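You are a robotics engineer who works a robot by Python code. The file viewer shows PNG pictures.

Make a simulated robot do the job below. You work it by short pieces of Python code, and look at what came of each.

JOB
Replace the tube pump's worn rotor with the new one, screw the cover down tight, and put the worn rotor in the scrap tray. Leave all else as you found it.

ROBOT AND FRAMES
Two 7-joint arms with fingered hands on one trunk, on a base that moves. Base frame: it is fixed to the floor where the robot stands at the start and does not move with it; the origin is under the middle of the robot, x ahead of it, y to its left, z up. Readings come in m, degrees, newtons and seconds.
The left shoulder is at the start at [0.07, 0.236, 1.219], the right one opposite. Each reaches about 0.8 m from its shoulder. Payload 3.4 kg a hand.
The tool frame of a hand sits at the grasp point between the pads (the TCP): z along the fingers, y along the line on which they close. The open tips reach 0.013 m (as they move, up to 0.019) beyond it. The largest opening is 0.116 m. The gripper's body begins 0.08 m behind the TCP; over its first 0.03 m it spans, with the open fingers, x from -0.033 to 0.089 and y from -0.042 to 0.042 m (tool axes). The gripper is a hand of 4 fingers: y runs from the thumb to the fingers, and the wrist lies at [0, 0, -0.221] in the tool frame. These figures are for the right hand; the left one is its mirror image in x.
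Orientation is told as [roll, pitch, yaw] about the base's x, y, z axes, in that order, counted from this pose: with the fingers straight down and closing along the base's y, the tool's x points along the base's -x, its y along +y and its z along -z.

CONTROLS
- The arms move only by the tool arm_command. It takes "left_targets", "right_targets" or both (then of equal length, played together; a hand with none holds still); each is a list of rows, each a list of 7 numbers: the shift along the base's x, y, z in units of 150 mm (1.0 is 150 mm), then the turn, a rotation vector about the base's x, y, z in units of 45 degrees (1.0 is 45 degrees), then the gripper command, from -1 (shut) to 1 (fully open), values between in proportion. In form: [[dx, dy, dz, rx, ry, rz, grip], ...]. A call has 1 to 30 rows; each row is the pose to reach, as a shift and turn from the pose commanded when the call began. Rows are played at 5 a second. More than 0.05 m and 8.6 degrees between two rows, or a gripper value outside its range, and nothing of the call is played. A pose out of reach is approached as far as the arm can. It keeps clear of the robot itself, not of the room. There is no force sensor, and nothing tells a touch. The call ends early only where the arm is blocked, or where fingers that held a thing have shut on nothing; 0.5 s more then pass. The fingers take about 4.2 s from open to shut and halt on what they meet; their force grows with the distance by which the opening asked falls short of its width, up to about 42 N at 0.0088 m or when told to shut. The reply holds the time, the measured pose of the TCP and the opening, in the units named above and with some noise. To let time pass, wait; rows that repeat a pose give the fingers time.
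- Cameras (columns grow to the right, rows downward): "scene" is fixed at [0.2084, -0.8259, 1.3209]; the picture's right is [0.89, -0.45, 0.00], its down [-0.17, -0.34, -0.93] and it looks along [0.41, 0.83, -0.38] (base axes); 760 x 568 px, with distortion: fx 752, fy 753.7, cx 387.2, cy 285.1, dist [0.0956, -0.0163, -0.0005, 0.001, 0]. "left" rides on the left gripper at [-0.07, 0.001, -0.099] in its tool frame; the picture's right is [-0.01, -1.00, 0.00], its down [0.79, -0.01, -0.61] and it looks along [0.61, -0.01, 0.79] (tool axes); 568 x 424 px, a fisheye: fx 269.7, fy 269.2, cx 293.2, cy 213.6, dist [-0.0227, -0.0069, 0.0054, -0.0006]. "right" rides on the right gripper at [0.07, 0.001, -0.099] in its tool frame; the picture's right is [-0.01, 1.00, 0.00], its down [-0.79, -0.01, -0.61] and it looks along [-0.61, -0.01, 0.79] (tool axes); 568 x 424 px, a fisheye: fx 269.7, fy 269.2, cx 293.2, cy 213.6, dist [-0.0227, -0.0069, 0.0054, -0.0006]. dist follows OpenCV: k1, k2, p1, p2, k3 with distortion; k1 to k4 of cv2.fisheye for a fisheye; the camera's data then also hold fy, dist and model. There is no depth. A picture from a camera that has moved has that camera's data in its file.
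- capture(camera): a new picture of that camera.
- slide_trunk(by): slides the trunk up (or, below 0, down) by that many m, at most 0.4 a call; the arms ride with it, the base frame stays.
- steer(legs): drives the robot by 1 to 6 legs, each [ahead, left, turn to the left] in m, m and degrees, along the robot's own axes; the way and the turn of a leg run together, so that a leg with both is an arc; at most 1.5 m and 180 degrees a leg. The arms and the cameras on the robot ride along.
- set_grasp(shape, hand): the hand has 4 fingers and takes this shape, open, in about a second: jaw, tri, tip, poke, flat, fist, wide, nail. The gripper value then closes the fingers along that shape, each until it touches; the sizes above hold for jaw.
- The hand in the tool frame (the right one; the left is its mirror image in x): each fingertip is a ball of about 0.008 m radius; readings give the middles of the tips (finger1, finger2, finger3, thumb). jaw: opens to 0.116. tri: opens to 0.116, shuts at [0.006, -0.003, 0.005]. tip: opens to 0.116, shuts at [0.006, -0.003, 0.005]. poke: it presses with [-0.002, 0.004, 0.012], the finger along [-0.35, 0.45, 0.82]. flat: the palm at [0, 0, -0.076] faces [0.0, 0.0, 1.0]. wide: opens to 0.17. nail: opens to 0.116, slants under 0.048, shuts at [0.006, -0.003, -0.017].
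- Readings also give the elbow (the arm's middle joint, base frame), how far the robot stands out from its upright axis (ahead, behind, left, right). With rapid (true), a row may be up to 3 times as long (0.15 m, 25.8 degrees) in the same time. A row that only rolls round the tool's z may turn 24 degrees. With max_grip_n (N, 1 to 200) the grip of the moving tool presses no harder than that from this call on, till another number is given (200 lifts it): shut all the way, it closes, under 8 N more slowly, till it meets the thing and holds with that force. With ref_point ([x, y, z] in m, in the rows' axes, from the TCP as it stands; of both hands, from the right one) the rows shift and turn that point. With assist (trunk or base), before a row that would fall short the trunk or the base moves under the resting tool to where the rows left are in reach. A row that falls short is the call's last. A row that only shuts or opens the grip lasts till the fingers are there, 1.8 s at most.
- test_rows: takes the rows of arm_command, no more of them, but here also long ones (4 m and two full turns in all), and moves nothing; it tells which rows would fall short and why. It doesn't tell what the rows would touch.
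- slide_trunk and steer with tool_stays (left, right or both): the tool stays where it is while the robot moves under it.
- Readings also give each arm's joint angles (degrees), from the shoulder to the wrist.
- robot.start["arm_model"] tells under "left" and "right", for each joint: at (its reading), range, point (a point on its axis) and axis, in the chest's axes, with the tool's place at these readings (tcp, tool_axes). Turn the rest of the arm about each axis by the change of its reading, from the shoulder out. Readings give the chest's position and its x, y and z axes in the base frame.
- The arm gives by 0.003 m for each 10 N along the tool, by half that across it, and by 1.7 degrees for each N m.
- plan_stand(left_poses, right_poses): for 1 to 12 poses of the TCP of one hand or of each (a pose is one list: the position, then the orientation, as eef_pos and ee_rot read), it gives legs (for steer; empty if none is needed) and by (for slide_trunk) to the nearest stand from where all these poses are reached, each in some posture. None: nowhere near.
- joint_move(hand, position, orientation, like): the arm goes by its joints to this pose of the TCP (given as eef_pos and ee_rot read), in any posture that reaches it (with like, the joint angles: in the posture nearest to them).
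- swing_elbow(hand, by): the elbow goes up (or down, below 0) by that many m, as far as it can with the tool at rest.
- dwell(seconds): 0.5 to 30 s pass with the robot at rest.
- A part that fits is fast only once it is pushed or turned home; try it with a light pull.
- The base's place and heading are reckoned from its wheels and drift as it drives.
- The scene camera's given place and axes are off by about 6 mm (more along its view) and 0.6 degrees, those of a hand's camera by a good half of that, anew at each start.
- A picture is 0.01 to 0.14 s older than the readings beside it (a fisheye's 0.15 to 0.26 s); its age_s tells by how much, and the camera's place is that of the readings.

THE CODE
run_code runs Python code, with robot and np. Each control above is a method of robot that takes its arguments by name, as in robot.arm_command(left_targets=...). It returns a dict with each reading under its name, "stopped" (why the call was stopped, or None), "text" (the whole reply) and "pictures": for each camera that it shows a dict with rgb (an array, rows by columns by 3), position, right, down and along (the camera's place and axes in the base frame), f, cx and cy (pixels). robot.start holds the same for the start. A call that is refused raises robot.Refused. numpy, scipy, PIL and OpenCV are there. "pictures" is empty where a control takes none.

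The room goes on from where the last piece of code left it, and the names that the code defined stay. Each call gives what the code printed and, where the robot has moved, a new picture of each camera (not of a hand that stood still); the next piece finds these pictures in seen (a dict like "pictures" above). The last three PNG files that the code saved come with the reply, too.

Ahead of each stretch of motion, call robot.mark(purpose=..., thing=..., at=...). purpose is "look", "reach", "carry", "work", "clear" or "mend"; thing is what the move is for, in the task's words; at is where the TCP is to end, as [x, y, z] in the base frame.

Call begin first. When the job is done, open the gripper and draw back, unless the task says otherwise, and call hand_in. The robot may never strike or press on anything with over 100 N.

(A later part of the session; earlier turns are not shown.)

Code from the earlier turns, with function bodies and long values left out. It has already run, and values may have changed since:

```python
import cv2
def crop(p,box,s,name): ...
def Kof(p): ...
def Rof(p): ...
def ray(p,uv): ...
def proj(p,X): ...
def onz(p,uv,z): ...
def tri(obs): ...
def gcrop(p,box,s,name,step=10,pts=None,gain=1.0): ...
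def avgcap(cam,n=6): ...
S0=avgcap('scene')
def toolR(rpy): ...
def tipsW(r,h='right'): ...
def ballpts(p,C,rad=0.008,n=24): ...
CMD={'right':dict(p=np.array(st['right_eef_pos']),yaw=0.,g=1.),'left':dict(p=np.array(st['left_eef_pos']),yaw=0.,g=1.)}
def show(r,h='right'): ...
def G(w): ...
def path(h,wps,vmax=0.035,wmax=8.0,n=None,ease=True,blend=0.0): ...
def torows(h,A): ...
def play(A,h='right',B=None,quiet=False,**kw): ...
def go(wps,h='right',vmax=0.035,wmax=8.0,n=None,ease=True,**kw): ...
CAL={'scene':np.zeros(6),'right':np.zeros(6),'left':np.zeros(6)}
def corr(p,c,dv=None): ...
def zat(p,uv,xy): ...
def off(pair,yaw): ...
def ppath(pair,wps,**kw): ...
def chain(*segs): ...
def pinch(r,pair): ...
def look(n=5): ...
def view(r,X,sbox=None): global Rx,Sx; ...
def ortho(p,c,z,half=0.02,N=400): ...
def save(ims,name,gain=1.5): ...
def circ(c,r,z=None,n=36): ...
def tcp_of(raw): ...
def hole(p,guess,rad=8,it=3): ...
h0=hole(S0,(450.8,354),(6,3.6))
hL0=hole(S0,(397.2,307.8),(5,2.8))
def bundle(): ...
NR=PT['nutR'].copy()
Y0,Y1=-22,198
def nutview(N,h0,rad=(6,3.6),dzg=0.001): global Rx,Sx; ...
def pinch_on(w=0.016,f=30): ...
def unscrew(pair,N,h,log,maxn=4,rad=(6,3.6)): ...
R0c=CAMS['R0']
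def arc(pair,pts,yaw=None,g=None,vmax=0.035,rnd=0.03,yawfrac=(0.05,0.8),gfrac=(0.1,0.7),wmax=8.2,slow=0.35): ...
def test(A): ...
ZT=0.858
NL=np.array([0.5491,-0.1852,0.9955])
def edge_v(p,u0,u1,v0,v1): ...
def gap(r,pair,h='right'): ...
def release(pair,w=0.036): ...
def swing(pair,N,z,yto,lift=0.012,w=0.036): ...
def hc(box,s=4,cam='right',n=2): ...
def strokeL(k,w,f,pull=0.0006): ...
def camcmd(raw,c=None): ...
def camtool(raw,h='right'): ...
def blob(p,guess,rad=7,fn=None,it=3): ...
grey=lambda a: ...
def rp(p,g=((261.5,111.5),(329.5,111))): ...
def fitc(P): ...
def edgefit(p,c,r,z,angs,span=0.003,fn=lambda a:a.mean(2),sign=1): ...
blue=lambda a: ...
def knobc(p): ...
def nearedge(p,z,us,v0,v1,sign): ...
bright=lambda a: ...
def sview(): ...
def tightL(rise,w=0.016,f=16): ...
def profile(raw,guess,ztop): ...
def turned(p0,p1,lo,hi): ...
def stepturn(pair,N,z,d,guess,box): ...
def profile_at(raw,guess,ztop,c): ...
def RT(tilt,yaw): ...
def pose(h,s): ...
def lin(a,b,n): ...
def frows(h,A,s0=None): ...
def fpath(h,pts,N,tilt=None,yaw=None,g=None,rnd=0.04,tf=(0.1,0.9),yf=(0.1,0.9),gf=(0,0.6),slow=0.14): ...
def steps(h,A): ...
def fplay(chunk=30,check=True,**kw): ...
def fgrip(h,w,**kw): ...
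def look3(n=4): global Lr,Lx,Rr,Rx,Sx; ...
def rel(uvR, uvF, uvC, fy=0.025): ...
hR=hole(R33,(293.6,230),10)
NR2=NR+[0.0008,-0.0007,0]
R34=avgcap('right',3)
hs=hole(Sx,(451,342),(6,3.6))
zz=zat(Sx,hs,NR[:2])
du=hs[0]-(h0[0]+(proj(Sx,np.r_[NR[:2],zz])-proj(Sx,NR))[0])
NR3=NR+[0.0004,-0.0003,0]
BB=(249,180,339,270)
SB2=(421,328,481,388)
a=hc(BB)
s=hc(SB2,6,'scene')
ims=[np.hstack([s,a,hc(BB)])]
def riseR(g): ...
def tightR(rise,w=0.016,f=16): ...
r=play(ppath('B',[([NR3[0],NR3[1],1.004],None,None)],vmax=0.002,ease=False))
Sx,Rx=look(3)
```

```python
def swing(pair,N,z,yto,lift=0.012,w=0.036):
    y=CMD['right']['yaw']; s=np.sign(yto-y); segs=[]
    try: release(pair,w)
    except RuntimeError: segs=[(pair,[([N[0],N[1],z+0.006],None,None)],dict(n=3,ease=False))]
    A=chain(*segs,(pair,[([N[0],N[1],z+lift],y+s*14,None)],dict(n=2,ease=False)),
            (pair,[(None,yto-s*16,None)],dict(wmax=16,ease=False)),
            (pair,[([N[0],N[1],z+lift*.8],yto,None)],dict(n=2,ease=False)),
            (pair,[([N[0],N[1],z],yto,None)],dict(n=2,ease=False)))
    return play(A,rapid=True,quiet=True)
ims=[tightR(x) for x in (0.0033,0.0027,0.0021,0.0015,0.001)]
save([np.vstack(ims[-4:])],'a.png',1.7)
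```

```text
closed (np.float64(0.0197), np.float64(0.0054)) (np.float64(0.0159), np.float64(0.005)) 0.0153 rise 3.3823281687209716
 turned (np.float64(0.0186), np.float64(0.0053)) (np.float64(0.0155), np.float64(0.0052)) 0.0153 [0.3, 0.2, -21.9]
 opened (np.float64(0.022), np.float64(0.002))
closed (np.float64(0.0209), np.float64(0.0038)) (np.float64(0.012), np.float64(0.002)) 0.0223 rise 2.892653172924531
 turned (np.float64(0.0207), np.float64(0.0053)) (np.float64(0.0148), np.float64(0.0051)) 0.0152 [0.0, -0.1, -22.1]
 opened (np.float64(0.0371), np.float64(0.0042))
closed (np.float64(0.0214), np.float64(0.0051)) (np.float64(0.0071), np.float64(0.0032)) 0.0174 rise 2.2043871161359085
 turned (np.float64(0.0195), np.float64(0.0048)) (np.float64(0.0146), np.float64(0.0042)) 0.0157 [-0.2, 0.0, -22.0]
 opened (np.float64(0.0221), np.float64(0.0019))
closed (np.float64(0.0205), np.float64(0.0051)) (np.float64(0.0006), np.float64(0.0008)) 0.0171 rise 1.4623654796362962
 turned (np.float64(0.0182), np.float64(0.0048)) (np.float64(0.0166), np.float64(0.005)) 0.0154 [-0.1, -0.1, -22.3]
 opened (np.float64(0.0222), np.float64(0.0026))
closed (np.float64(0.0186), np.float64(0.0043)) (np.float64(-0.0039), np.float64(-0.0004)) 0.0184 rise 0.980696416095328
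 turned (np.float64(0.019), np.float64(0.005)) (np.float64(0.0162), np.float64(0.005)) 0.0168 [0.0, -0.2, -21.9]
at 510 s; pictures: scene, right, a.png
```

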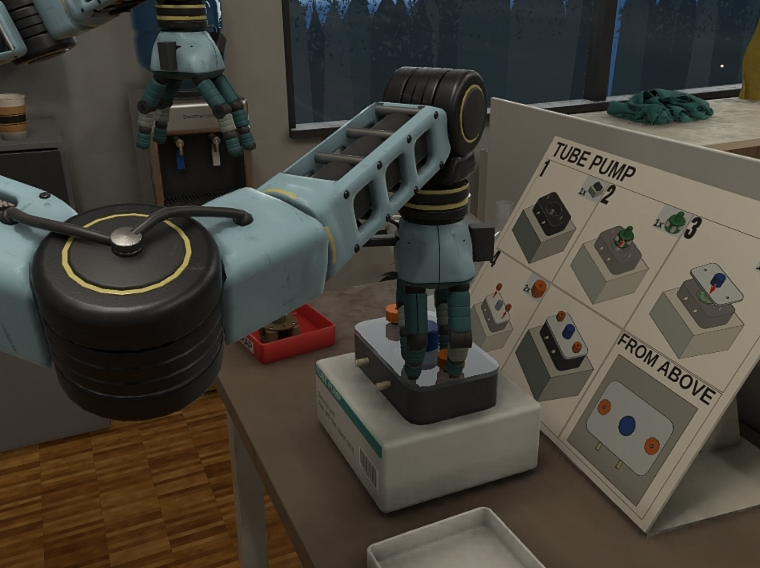

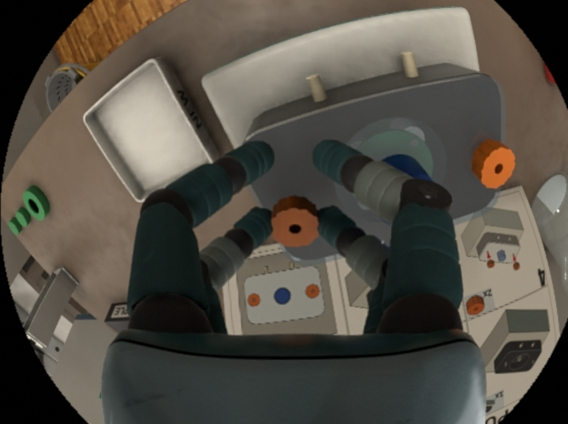

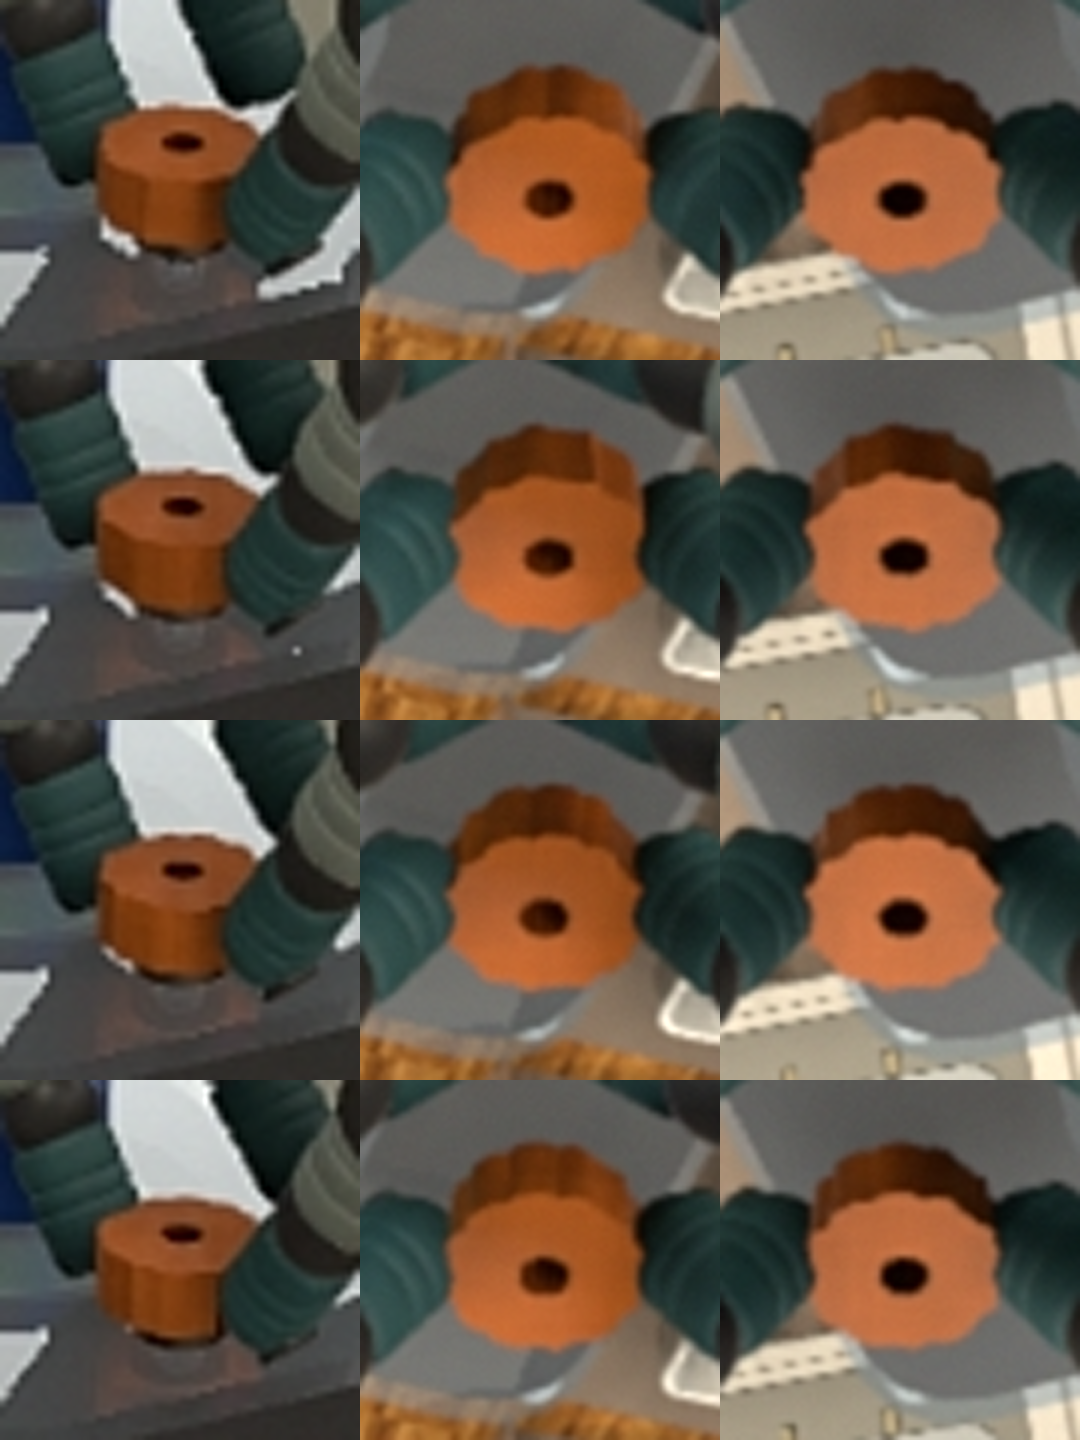

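```python
z=NR[2]+0.0002
swing('B',NR3,z,Y1); r=pinch_on(0.009,30); show(r); print('rise',riseR(0.0003)*1000)
GB=(294,229)
PF=[profile(avgcap('right',3),GB,NR[2])]; ims=[hc(BB)]
t=stepturn('B',NR3,z-0.0003,120,GB,BB)
while CMD['right']['yaw']>Y0+1 and (t[0][0]<-8):
    t=stepturn('B',NR3,z-0.0005,20,GB,BB)
save(ims[-4:],'a.png',1.7)
```

```text
opened (np.float64(0.0215), np.float64(0.0019))
t 521.2 stopped None pos [0.5618, -0.2944, 0.9965] rot [0.0, -0.3, -162.2] w 0.0204 
  tips [[0.0183, 0.0021, -0.0036], [-0.0193, 0.0168, 0.004], [-0.0195, -0.017, 0.0046], [0.0195, -0.0076, 0.0001]] 
  q [76.2, 44.6, -68.2, 75.3, -102.7, 99.0, -80.1] chest [0.0038, -0.001, 1.2187] cmd {'p': array([ 0.563 , -0.2942,  0.9962]), 'yaw': np.float64(198.0), 'g': np.float64(-0.8448275862068966)}
rise 0.23337444593507506
78.0 [-0.1, 0.0, 78.0] [(-120, 0.91), (-88, 0.49)] [[0.0183, 0.0021, -0.0036], [-0.0193, 0.0168, 0.004], [-0.0195, -0.017, 0.0046], [0.0195, -0.0076, 0.0001]]
58.0 [0.0, 0.0, 58.2] [(-16, 0.83), (6, -0.33)] [[0.019, 0.0051, -0.0015], [-0.0193, 0.0168, 0.004], [-0.0195, -0.017, 0.0046], [0.0177, -0.0088, 0.0]]
38.0 [0.0, -0.1, 38.0] [(-18, 0.83), (6, 0.13)] [[0.0197, 0.006, -0.0016], [-0.0186, 0.0181, 0.0049], [-0.0188, -0.0179, 0.0042], [0.0177, -0.012, 0.0013]]
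18.0 [0.0, 0.3, 18.1] [(-6, 0.81), (-28, -0.13)] [[0.0195, 0.0025, -0.0034], [-0.0188, 0.0166, 0.0026], [-0.0193, -0.0159, 0.003], [0.0177, -0.0067, -0.001]]
at 530 s; pictures: scene, right, a.png
```

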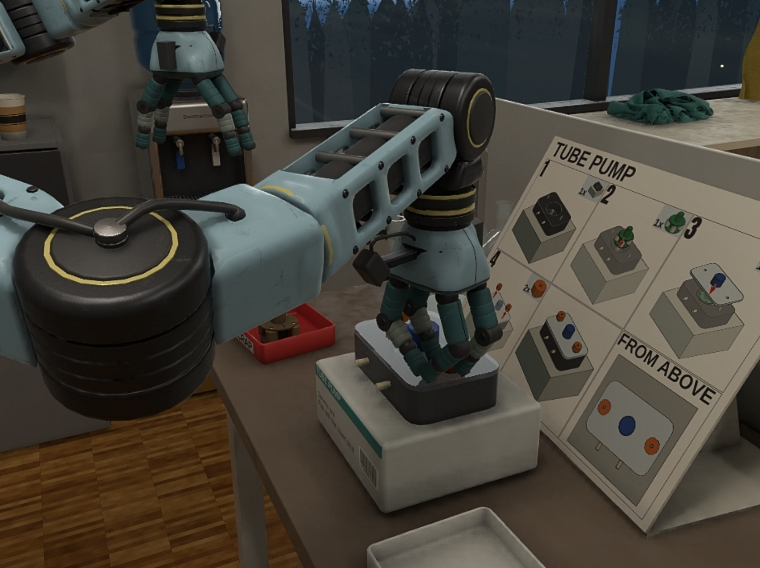

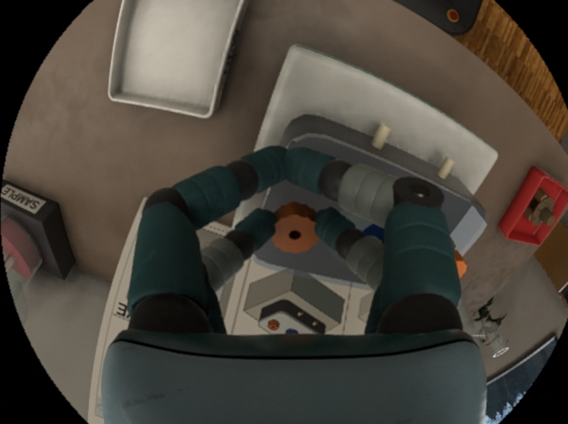

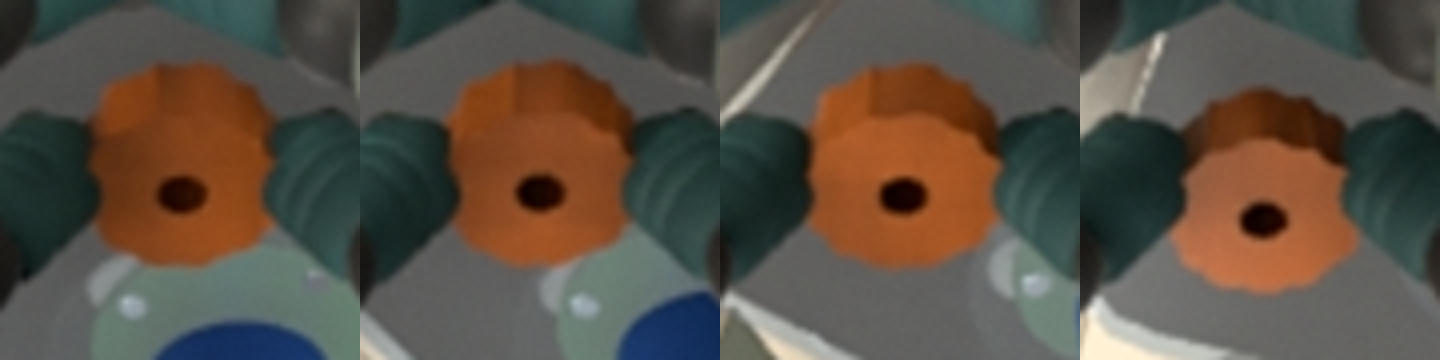

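```python
t=stepturn('B',NR3,z-0.0005,16,(294.5,233),BB)
save(ims[-3:],'a.png',1.7)
```

```text
2.0 [0.0, 0.2, 2.1] [(-8, 0.9)] [[0.0194, 0.0123, 0.0015], [-0.0194, 0.0191, 0.0052], [-0.0189, -0.0181, 0.0045], [0.0194, -0.0172, 0.0034]]
at 534 s; pictures: scene, right, a.png
```

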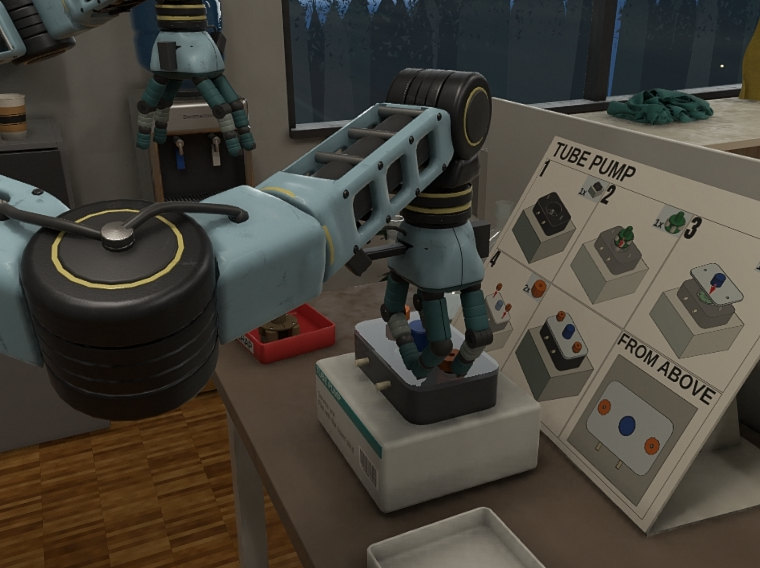

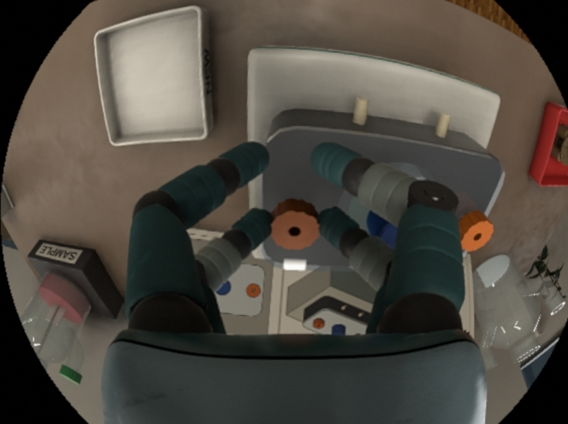

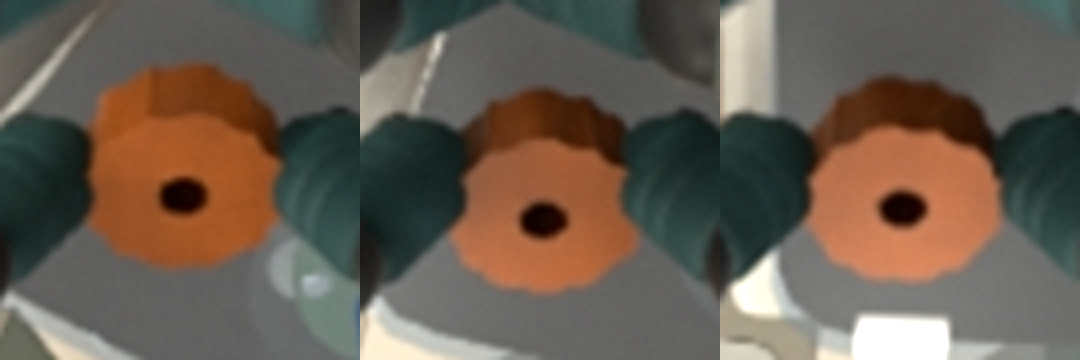

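```python
t=stepturn('B',NR3,z-0.0005,20,(294.5,232),BB)
save(ims[-3:],'a.png',1.7)
```

```text
-18.0 [-0.1, 0.3, -17.9] [(-1, 0.82), (-28, 0.42)] [[0.0193, 0.0029, -0.0033], [-0.0193, 0.0164, 0.0039], [-0.0191, -0.0178, 0.0037], [0.0187, -0.0073, -0.0012]]
at 537 s; pictures: scene, right, a.png
```

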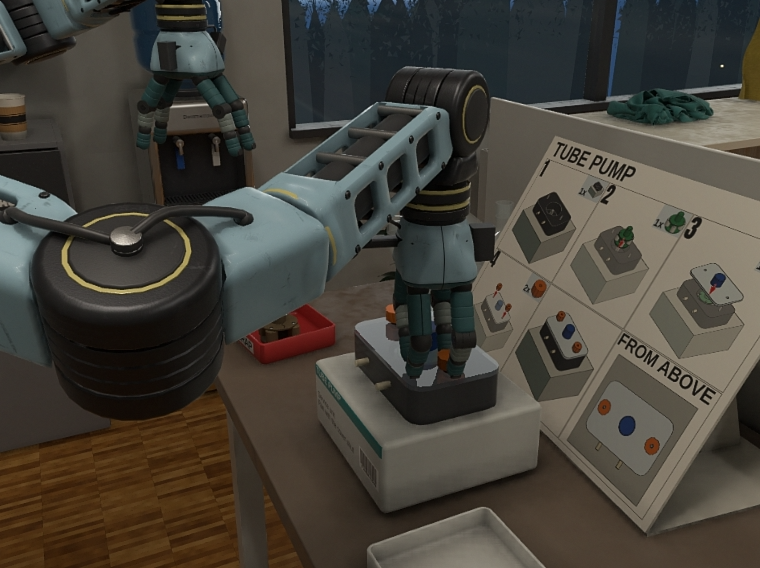

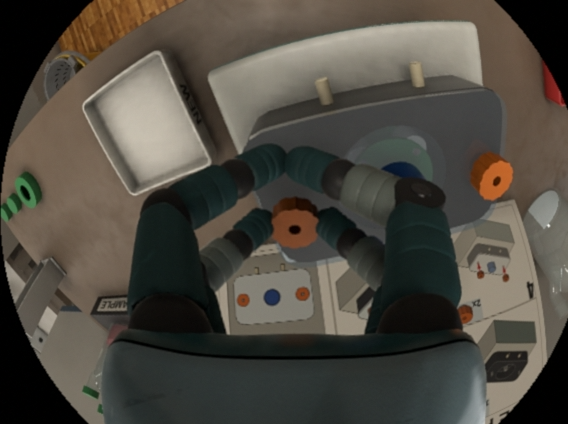

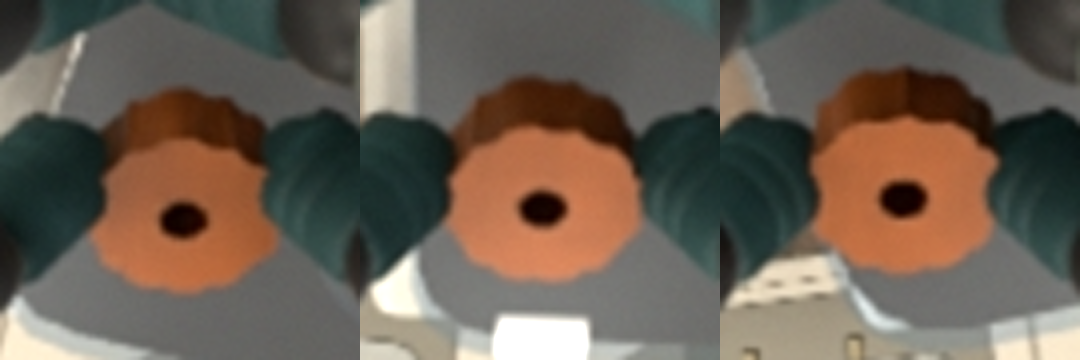

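```python
robot.mark(purpose='clear',thing='the near thumb nut',at=[0.40,-0.36,1.12])
try: release('B',0.036)
except RuntimeError as e: print(e)
r=play(chain(('B',[([NR3[0],NR3[1],1.003],None,None)],dict(n=4,ease=False)),('B',[([NR3[0],NR3[1],1.03],None,None)],dict(n=3,ease=False)),('B',[([NR3[0]-0.01,NR3[1]-0.005,1.085],None,G(0.05))],dict(n=4,ease=False))))
SE=corr(avgcap('scene',10),CAL['scene']); RE=avgcap('right',4)
for nm,h,N,rad in (('near',h0,NR,(6,3.6)),('far',hL0,NL,(5,2.8))):
    h1=hole(SE,h,rad); print(nm,h1-h,(zat(SE,h1,N[:2])-zat(SE,h,N[:2]))*1000)
def orange_c(p,b):
    a=np.asarray(p['rgb'],float)[b[1]:b[3],b[0]:b[2]]; w=np.clip(((a[...,0]-a[...,2])/(a[...,0]+a[...,2]+8)-0.2)/0.2,0,1); Y,X=np.mgrid[b[1]:b[3],b[0]:b[2]]; return (w*X).sum()/w.sum(),(w*Y).sum()/w.sum(),w.sum()
for b in ((434,344,468,374),(382,300,412,324)): print(orange_c(S0,b),orange_c(SE,b))
save([cv2.resize(p['rgb'][295:395,375:475],None,fx=7,fy=7,interpolation=cv2.INTER_CUBIC) for p in (S0,SE)],'a.png',1.5)
```

```text
opened (np.float64(0.0364), np.float64(0.0046))
t 541.0 stopped None pos [0.5146, -0.2996, 1.0854] rot [0.0, 0.3, -18.3] w 0.049 
  tips [[0.0193, 0.0335, 0.0042], [-0.0183, 0.0326, 0.0037], [-0.0186, -0.0329, 0.0052], [0.0186, -0.0325, 0.0054]] 
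  q [86.2, 52.7, -68.8, 87.8, -93.0, 108.2, 142.3] chest [0.0035, -0.0007, 1.2179] cmd {'p': array([ 0.5165, -0.2998,  1.0854]), 'yaw': np.float64(-18.0), 'g': np.float64(-0.13793103448275856)}
near [-0.0089  0.0383] -0.04014563204579602
far [-0.0529  0.0661] -0.07665370466469756
(np.float64(450.70112708154164), np.float64(360.1964289527993), np.float64(577.5002251786748)) (np.float64(450.8345074253299), np.float64(360.47396490749514), np.float64(554.4662217368776))
(np.float64(397.1265563206802), np.float64(313.01304953625186), np.float64(429.29697536917024)) (np.float64(397.0822190397668), np.float64(313.0842089206475), np.float64(415.5175837340037))
at 541 s; pictures: scene, right, a.png
```

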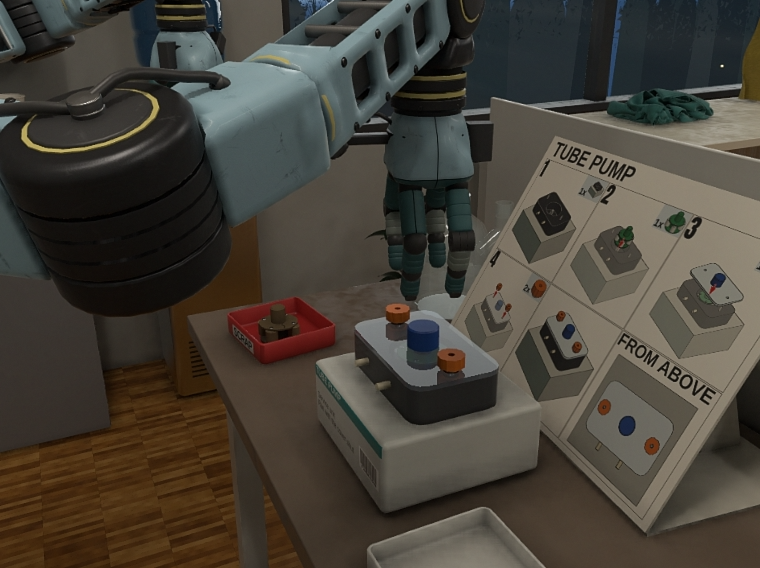

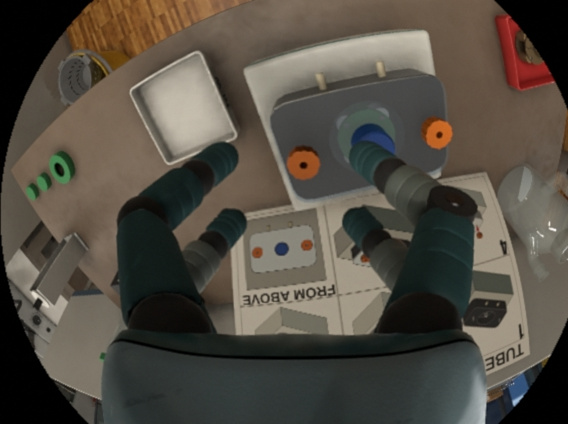

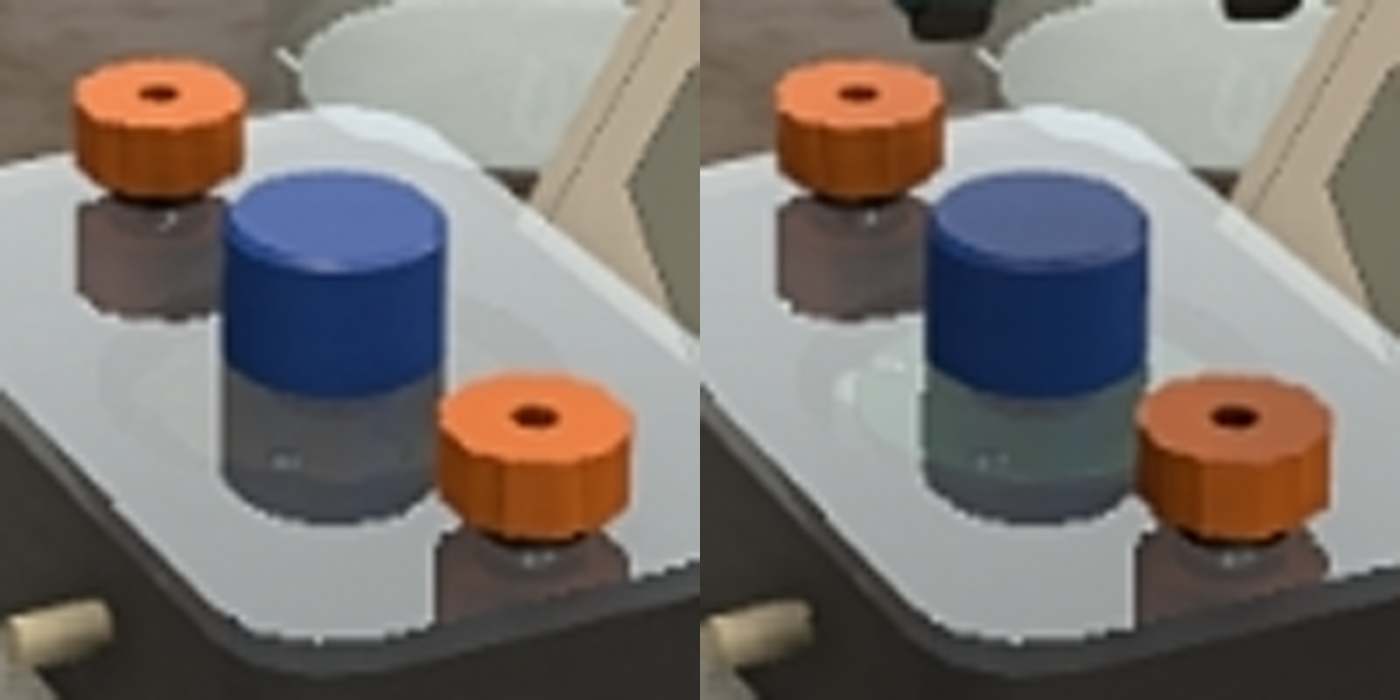

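```python
robot.mark(purpose='clear',thing='the tube pump',at=[0.40,-0.35,1.12])
r=play(arc('C',[[0.40,-0.35,1.12]],yaw=-5,g=1.0,vmax=0.018,gfrac=(0,0.85)))
SF=avgcap('scene',4); RF=avgcap('right',2)
save([S0['rgb'][170:,180:],SF['rgb'][170:,180:]],'a.png',1.4)
print(onz(R0c,[(97,168),(67,171),(47,172)],ZT+.005))
cF=corr(RF,CAL['right']); gcrop(cF,(0,0,568,424),2,'b.png',step=100,pts=proj(cF,np.vstack([onz(R0c,[(97,168),(67,171),(47,172)],ZT+.005),onz(R0c,[(208,140),(289,139),(289,212),(220,212)],0.883)])))
```

```text
t 543.6 stopped None pos [0.3995, -0.35, 1.12] rot [-0.1, 0.1, -5.0] w 0.1158 
  tips [[0.0193, 0.0654, 0.0051], [-0.0185, 0.0661, 0.005], [-0.0196, -0.0658, 0.0043], [0.0194, -0.066, 0.0047]] 
  q [85.2, 76.9, -61.7, 113.0, -81.5, 112.2, 132.5] chest [0.0018, -0.0014, 1.218] cmd {'p': array([ 0.4006, -0.3498,  1.1204]), 'yaw': np.float64(-5.0), 'g': np.float64(0.9999999999999999)}
[[ 0.4508 -0.7105  0.863 ]
 [ 0.4475 -0.7986  0.863 ]
 [ 0.4418 -0.8699  0.863 ]]
at 544 s; pictures: scene, right, a.png, b.png
```

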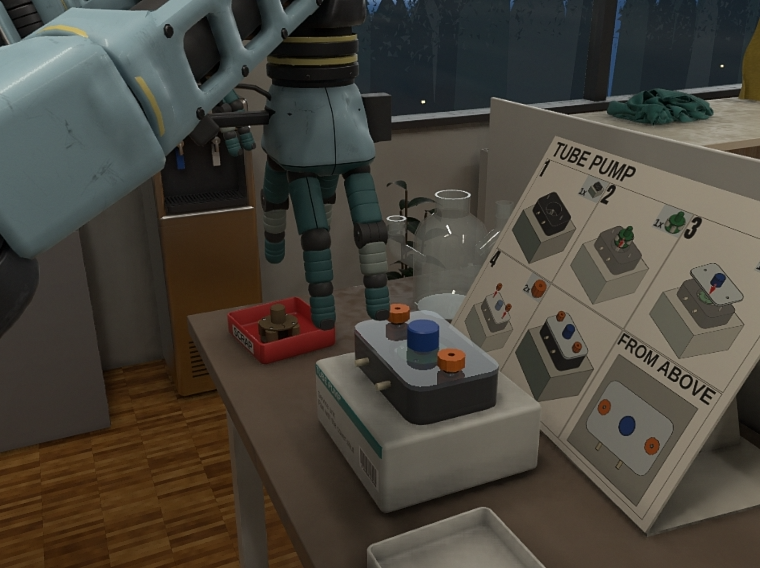

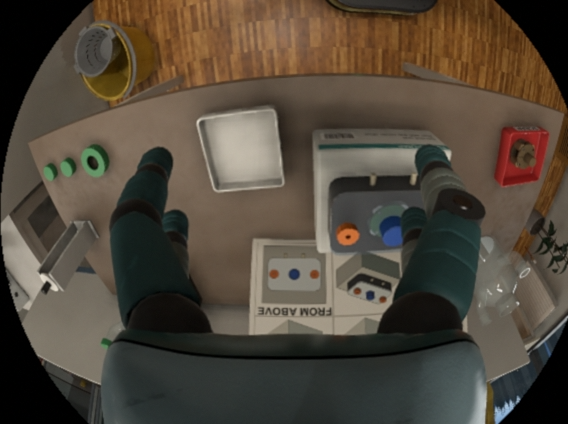

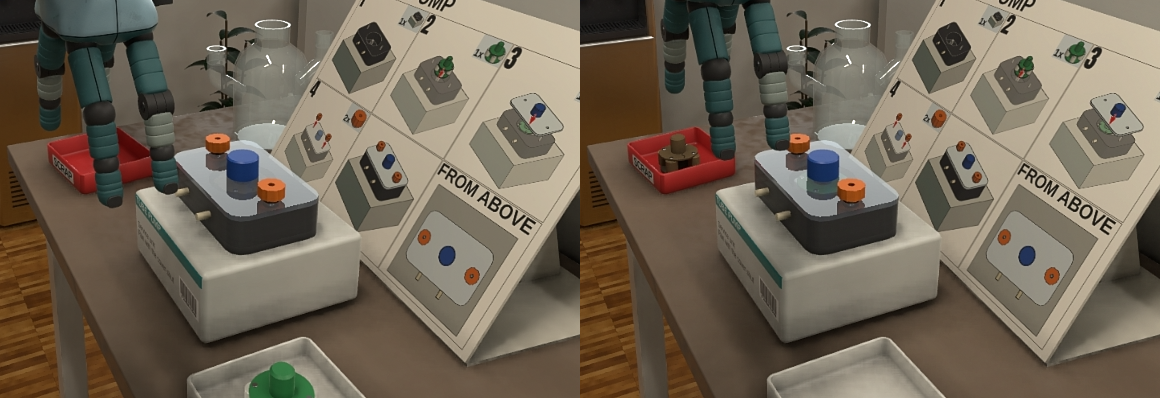

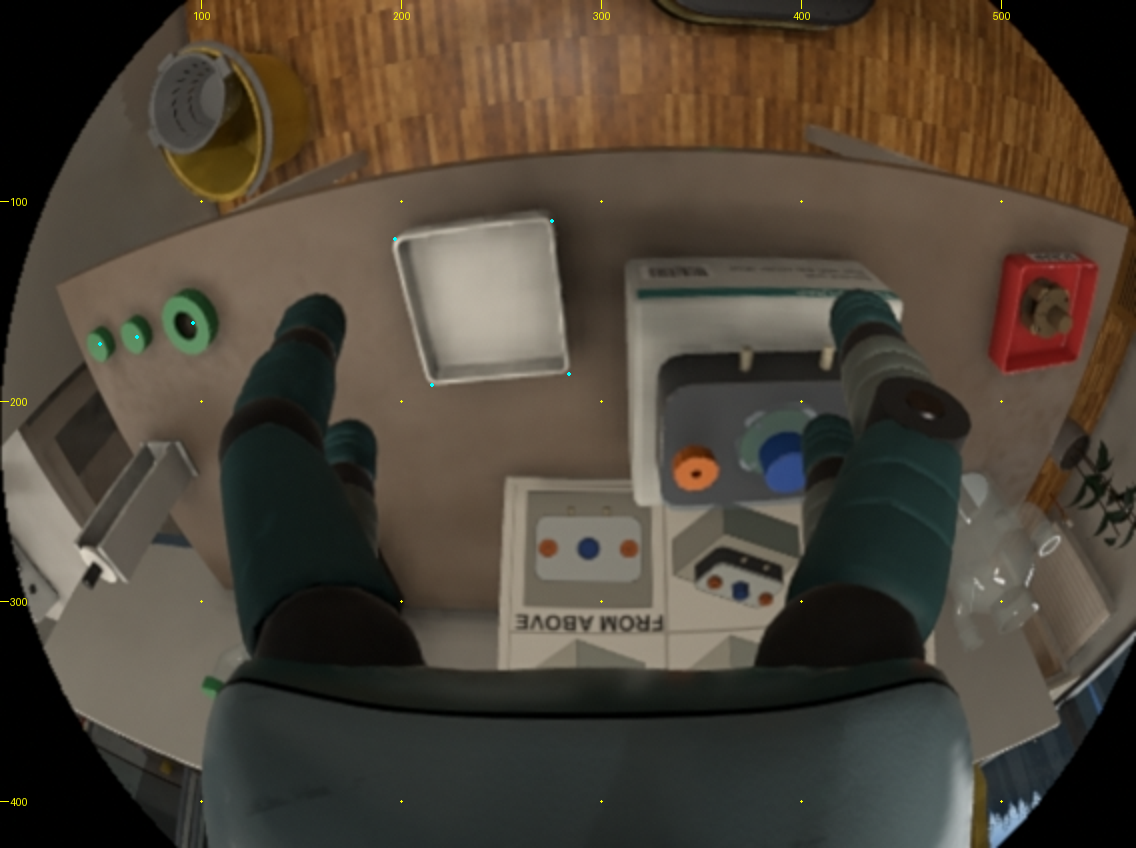

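Request:
hand_in()

```text
Handed in.
```

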